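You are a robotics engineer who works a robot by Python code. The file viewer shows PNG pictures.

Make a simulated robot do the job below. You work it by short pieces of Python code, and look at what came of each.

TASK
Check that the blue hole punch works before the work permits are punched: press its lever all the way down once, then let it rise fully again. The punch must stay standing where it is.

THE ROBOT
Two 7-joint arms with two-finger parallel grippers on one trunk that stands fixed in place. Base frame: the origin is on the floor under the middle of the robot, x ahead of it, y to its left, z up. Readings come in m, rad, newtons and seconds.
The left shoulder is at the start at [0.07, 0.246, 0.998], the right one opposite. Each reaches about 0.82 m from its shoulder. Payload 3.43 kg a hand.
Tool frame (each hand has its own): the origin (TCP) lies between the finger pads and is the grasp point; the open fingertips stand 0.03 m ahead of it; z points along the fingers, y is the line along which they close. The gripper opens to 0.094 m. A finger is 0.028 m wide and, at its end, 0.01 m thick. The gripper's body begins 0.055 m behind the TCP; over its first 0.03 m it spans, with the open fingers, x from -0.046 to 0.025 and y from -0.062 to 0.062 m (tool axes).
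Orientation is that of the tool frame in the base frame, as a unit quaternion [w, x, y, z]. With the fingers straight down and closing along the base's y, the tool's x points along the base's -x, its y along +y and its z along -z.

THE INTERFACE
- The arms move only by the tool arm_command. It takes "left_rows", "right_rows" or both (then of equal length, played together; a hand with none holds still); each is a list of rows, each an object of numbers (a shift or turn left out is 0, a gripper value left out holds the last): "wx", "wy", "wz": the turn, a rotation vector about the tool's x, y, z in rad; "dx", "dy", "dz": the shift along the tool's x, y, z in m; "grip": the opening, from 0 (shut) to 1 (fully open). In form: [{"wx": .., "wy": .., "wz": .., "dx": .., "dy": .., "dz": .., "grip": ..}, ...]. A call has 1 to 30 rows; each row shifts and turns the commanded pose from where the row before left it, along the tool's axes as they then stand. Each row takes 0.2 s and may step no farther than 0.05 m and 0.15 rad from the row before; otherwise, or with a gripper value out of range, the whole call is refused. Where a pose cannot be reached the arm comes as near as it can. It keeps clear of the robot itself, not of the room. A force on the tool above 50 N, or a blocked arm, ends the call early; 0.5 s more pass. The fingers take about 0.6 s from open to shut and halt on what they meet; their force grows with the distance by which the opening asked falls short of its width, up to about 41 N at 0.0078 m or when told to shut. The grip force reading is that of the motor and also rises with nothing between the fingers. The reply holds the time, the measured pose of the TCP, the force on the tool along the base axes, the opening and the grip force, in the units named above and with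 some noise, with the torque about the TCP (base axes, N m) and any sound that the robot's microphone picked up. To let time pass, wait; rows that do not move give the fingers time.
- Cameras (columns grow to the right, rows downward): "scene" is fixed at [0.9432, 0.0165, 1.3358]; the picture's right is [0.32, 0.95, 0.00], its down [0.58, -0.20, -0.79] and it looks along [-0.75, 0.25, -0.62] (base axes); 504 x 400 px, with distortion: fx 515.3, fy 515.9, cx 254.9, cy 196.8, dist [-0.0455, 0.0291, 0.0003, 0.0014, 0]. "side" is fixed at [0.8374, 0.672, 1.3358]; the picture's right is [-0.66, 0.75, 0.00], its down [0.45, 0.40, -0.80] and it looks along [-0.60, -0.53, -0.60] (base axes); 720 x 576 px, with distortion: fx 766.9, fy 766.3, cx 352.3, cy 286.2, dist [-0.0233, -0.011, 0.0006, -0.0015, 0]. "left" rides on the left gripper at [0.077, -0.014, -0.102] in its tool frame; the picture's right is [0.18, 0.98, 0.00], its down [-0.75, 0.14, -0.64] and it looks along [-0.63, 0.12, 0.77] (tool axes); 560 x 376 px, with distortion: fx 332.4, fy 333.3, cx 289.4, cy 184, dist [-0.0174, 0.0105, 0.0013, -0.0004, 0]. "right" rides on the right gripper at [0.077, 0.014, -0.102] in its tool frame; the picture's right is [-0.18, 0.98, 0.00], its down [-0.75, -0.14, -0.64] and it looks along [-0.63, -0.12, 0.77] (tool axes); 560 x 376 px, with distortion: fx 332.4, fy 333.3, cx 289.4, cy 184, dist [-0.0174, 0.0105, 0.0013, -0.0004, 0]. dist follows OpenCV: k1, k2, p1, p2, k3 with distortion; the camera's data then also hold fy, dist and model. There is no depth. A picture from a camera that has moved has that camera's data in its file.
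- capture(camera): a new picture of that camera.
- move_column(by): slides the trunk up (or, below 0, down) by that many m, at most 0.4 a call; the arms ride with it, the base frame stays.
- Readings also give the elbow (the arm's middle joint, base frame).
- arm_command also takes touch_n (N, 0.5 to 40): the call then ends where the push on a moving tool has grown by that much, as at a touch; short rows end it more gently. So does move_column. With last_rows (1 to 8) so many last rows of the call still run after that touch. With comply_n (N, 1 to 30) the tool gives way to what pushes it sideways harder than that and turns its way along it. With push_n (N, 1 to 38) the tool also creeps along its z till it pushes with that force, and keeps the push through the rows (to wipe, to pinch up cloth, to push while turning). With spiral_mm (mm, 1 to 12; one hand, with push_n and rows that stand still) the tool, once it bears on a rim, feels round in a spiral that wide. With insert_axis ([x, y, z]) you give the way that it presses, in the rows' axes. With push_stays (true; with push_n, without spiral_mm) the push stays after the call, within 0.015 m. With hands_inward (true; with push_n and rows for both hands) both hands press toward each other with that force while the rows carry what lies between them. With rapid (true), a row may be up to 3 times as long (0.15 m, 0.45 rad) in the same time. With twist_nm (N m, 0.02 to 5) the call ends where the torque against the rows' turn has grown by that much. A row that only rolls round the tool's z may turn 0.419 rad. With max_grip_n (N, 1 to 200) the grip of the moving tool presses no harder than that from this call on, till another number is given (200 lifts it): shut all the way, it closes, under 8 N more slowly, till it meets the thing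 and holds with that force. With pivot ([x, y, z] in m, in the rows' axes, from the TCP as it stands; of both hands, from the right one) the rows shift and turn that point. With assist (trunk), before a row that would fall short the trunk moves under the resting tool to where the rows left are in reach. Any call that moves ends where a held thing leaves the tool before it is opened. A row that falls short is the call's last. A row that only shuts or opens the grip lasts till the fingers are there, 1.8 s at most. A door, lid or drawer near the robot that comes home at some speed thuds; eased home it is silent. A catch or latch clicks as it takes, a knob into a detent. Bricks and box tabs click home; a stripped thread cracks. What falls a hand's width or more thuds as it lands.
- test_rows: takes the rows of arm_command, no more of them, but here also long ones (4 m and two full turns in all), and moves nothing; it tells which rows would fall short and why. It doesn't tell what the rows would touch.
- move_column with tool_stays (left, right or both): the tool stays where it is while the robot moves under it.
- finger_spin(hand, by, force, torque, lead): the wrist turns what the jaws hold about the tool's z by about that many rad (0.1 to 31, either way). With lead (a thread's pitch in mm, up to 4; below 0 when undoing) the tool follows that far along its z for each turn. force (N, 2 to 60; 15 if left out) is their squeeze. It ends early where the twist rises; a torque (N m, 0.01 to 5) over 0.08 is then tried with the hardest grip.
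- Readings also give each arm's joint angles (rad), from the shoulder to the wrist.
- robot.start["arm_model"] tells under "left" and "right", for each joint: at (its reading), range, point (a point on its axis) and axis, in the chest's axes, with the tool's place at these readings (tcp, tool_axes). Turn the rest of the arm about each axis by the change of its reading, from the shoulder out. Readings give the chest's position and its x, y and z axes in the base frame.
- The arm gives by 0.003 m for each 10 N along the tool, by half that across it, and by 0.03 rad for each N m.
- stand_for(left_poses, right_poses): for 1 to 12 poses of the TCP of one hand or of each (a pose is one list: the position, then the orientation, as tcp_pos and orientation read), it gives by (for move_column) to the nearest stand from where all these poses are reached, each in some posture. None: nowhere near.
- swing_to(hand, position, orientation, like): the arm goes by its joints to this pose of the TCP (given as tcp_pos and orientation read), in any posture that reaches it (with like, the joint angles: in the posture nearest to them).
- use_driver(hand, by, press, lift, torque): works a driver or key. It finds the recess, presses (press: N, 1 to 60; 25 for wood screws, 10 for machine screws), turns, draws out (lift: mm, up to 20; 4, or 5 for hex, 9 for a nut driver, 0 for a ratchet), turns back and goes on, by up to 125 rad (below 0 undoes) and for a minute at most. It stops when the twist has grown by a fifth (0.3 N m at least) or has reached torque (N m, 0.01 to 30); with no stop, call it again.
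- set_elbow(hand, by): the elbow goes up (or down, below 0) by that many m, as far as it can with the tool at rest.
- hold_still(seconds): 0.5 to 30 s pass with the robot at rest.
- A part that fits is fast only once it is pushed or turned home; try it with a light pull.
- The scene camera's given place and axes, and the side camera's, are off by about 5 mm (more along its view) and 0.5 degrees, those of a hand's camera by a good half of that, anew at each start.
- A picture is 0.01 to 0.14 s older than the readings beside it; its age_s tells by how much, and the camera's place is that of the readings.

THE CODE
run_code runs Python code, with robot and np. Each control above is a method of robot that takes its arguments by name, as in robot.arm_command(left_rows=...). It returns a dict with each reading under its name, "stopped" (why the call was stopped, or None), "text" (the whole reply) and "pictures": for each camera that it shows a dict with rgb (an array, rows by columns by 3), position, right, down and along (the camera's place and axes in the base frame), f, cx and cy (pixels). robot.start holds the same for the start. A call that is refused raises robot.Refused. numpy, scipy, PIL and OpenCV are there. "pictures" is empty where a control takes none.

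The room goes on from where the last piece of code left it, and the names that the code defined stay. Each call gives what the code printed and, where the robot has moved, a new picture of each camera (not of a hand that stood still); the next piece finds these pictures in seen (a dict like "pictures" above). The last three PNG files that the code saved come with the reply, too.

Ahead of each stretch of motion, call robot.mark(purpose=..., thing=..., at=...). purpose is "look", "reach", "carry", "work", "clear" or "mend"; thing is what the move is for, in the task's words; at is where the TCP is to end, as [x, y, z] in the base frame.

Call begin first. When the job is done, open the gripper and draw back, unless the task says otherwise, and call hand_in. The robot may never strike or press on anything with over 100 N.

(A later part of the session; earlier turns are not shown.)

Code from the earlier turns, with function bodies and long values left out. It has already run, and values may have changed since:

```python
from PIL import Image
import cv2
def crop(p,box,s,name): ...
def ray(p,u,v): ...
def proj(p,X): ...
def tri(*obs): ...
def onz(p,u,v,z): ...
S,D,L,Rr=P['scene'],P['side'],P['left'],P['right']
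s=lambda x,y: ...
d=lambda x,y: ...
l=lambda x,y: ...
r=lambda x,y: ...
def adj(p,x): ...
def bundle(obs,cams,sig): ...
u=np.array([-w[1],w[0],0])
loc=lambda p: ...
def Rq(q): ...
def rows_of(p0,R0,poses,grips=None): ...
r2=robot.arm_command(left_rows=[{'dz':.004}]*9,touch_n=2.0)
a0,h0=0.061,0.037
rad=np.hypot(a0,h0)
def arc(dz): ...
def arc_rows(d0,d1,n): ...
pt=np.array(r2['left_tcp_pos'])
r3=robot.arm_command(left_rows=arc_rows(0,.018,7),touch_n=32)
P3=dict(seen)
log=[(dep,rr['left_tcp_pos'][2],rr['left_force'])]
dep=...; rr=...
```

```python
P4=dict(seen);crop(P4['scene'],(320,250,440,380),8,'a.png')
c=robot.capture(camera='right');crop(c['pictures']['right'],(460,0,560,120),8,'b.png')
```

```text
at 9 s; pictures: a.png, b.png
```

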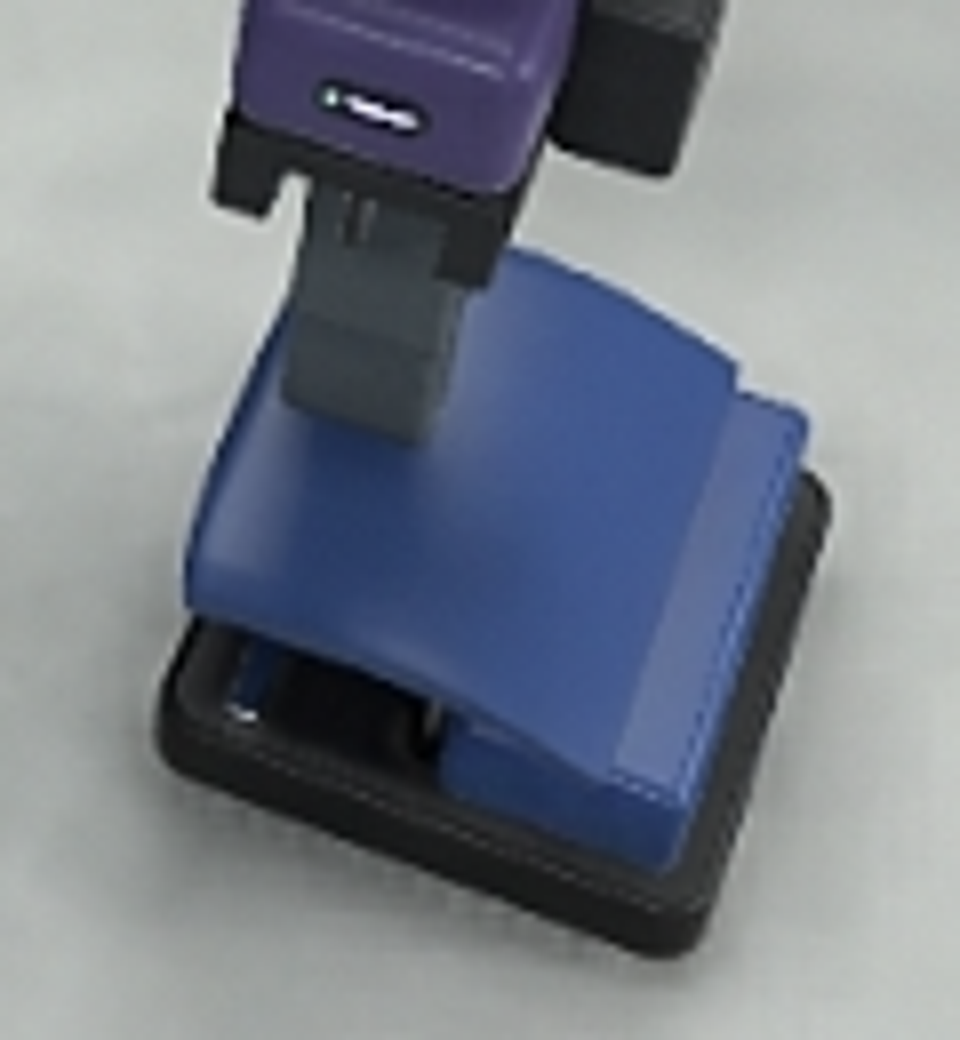

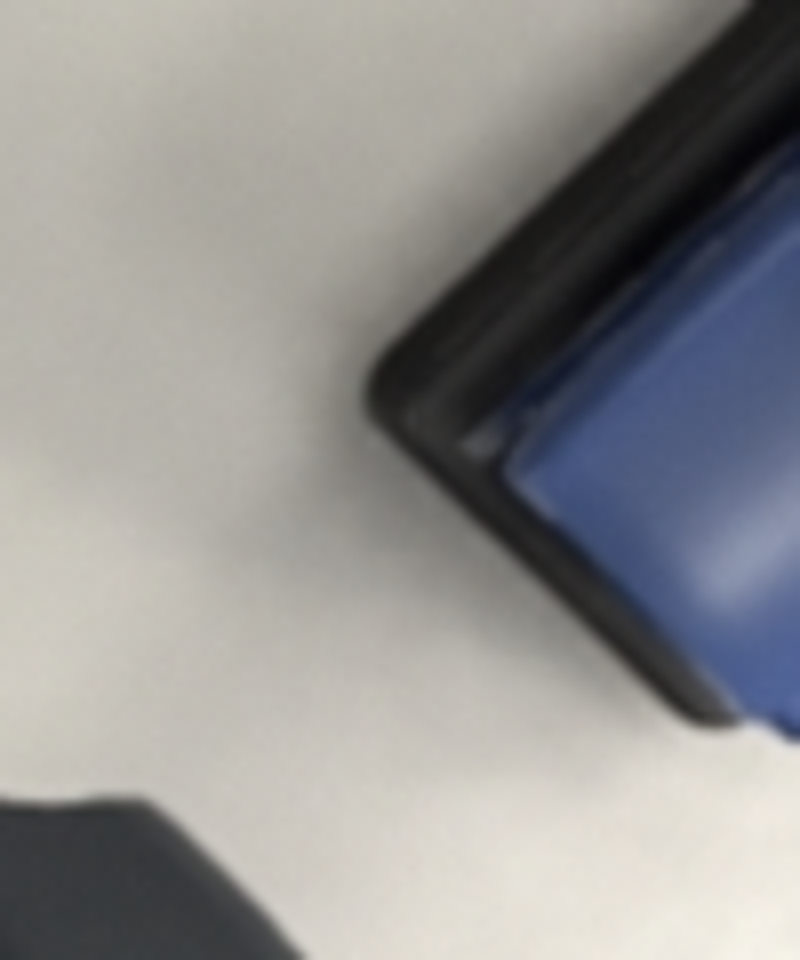

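```python
robot.mark(purpose='work',thing='lever of the blue hole punch',at=rr['left_tcp_pos'])
r5=robot.arm_command(left_rows=[{'dz':.00275}]*2);dep+=.0055;print(r5['text'])
```

```text
t: 9.7
left_tcp_pos: [0.5186, 0.3387, 0.7721]
left_orientation: [0.008, -0.386, 0.922, -0.001]
left_force: [-3.5, 2.0, 38.9]
left_torque: [0.09, 0.02, 0.0]
left_finger_gap: 0.0
left_finger_force: 31.8
left_joint angles: [2.323, -0.175, -0.407, 1.686, 0.836, -0.923, 0.431]
left_elbow: [0.2986, 0.2057, 1.1761]
right_tcp_pos: [0.4197, 0.0146, 1.0543]
right_orientation: [0.003, 0.0, 1.0, 0.001]
right_force: [0.2, 0.6, 0.5]
right_torque: [0.02, -0.03, 0.01]
right_finger_gap: 0.094
right_finger_force: 0.2
right_joint angles: [2.494, 0.183, 1.187, 1.468, 1.873, 1.897, -2.658]
right_elbow: [0.2533, -0.2721, 1.223]
left joints allow a turn about the tool's z of: [4.712, -1.745]
trunk travel left (down, up): [-0.578, 0.262]
chest position: [-0.0042, -0.0025, 0.9978]
chest axes: [[1.0, 0.0001, 0.0046], [-0.0001, 1.0, 0.0027], [-0.0046, -0.0027, 1.0]]
at 10 s; pictures: scene, side
```

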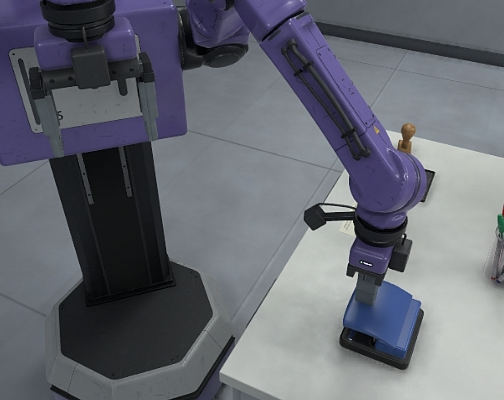

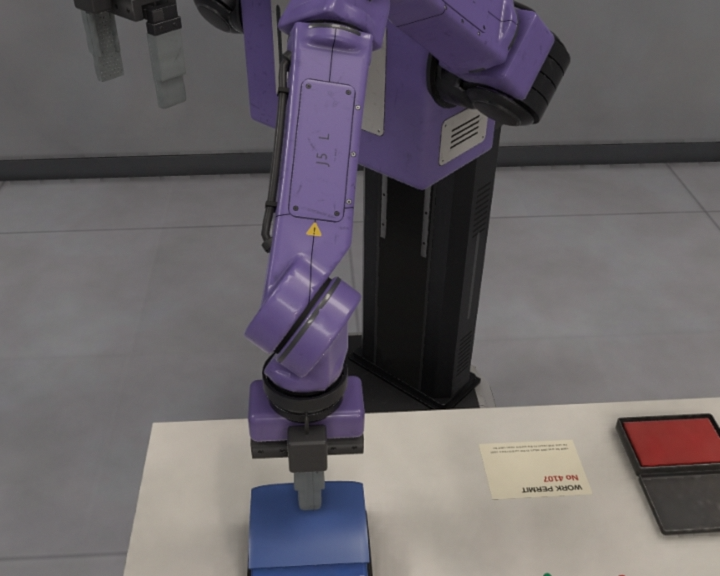

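```python
back=[{'dx':-.0013/3,'dz':-(dep-.018)/3}]*3+arc_rows(.018,0,4)
up=[{'dz':-.008},{'dz':-.014},{'dz':-.022,'grip':.25},{'dz':-.026,'grip':.5},{'dz':-.024,'grip':.75},{'dz':-.016,'grip':1},{'dz':-.006,'grip':1}]
robot.mark(purpose='clear',thing='lever of the blue hole punch',at=(pt+[0,0,.116]).tolist())
r6=robot.arm_command(left_rows=back+up);print(r6['text'])
```

```text
t: 12.9
left_tcp_pos: [0.5244, 0.3434, 0.9082]
left_orientation: [0.001, -0.385, 0.923, 0.0]
left_force: [-0.1, -0.8, -0.4]
left_torque: [0.02, 0.03, -0.02]
left_finger_gap: 0.0938
left_finger_force: 0.1
left_joint angles: [2.571, -0.202, -0.459, 1.618, 0.819, -1.3, 0.637]
left_elbow: [0.2461, 0.2001, 1.2232]
right_tcp_pos: [0.4227, 0.0166, 1.0519]
right_orientation: [0.0, 0.0, 1.0, -0.001]
right_force: [0.5, -0.2, 1.2]
right_torque: [-0.02, 0.0, -0.02]
right_finger_gap: 0.094
right_finger_force: 0.1
right_joint angles: [2.496, 0.182, 1.187, 1.466, 1.873, 1.899, -2.66]
right_elbow: [0.2511, -0.273, 1.2205]
left joints allow a turn about the tool's z of: [4.887, -0.698]
trunk travel left (down, up): [-0.578, 0.262]
chest position: [0.0007, 0.0013, 0.9972]
chest axes: [[1.0, 0.0, -0.0001], [0.0, 1.0, -0.0001], [0.0001, 0.0001, 1.0]]
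at 13 s; pictures: scene, right, left, side
```

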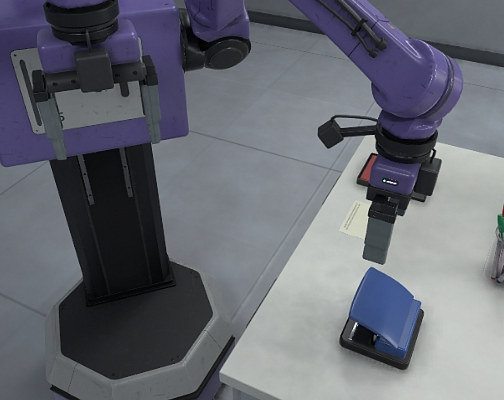

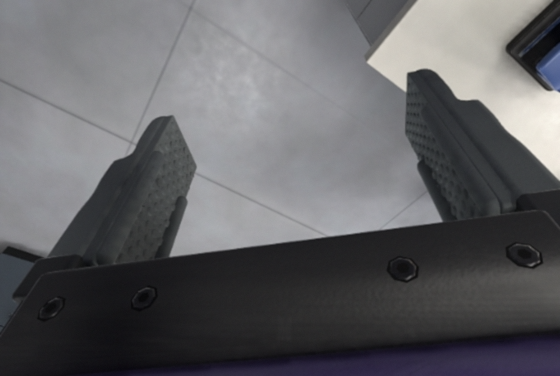

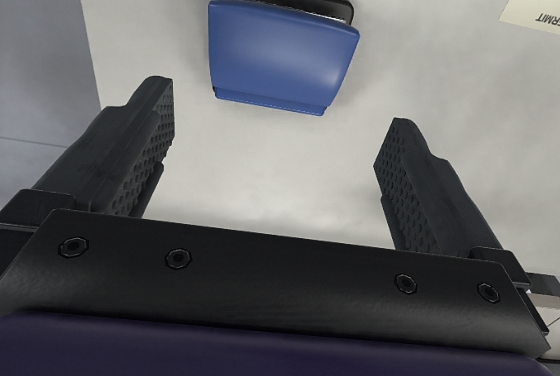

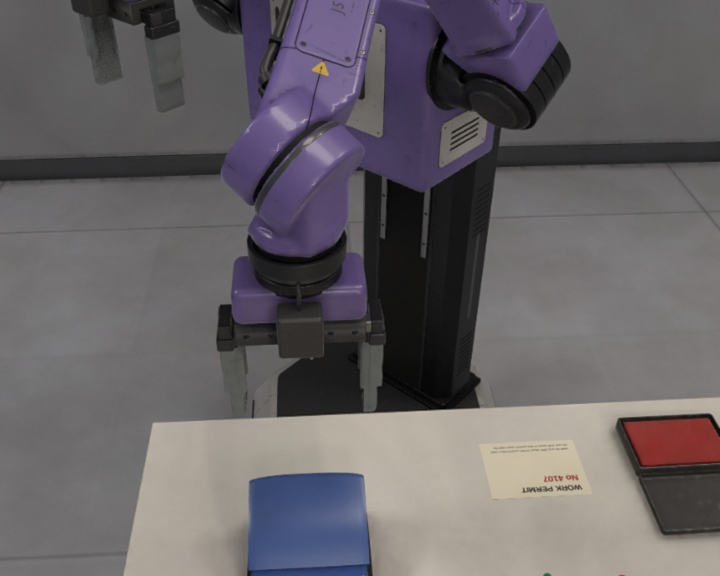

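```python
a=np.hstack([S['rgb'][250:380,320:440],seen['scene']['rgb'][250:380,320:440]])
Image.fromarray(a).resize((1440,780),Image.BICUBIC).save('a.png')
def sh(A,B,box):
    x0,y0,x1,y1=box;g=lambda I:cv2.cvtColor(I['rgb'][y0:y1,x0:x1],cv2.COLOR_RGB2GRAY).astype(np.float32)
    return cv2.findTransformECC(g(A),g(B),np.eye(2,3,dtype=np.float32),cv2.MOTION_TRANSLATION)[1][:,2].round(2)
print('lever tip px',sh(S,seen['scene'],(355,265,392,290)),'base front',sh(S,seen['scene'],(333,334,355,356)),'base back',sh(S,seen['scene'],(390,350,418,375)),'side lever',sh(D,seen['side'],(240,465,375,500)))
```

```text
lever tip px [0.28 0.11] base front [0.14 0.63] base back [0.03 0.1 ] side lever [-0.83  0.42]
at 13 s; pictures: a.png
```

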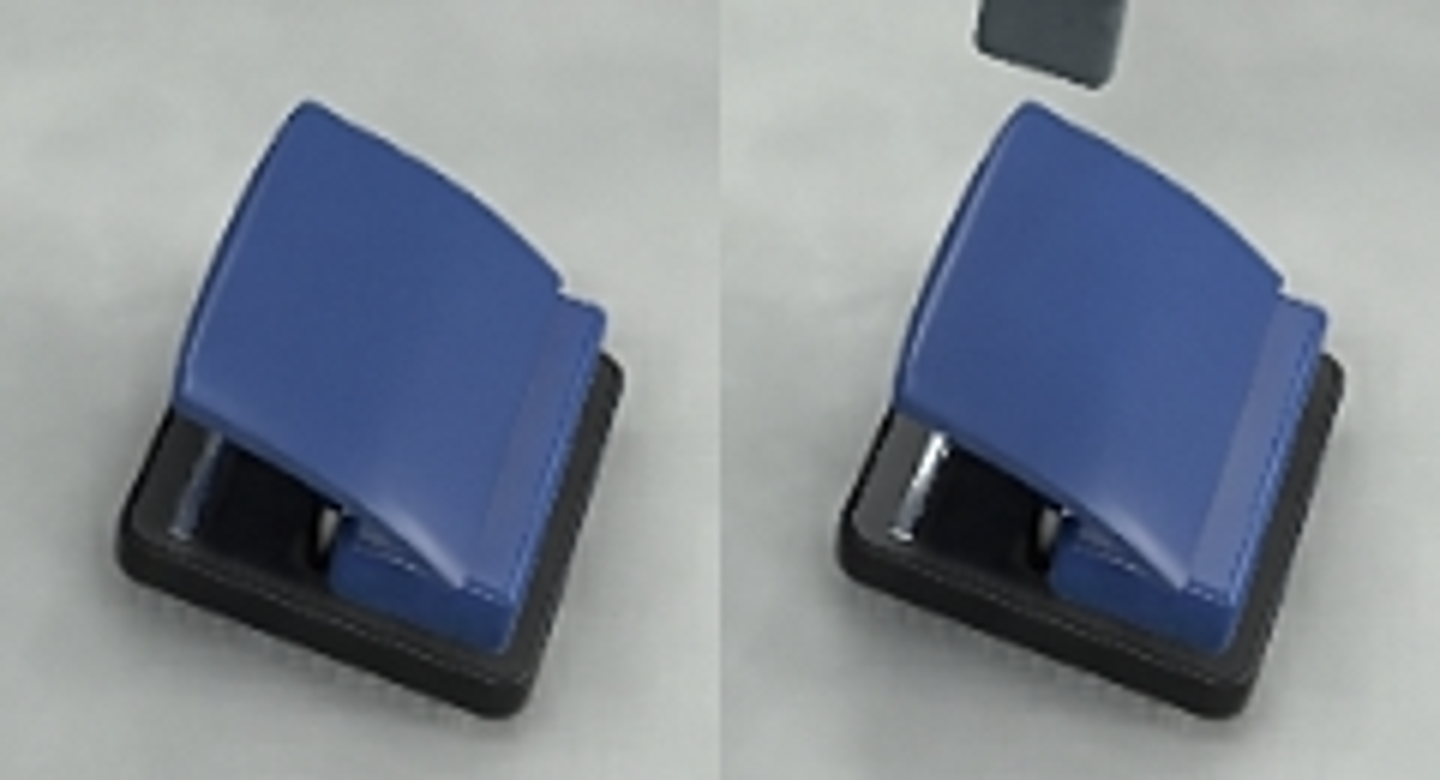

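Request:
hand_in()

```text
Handed in.
```

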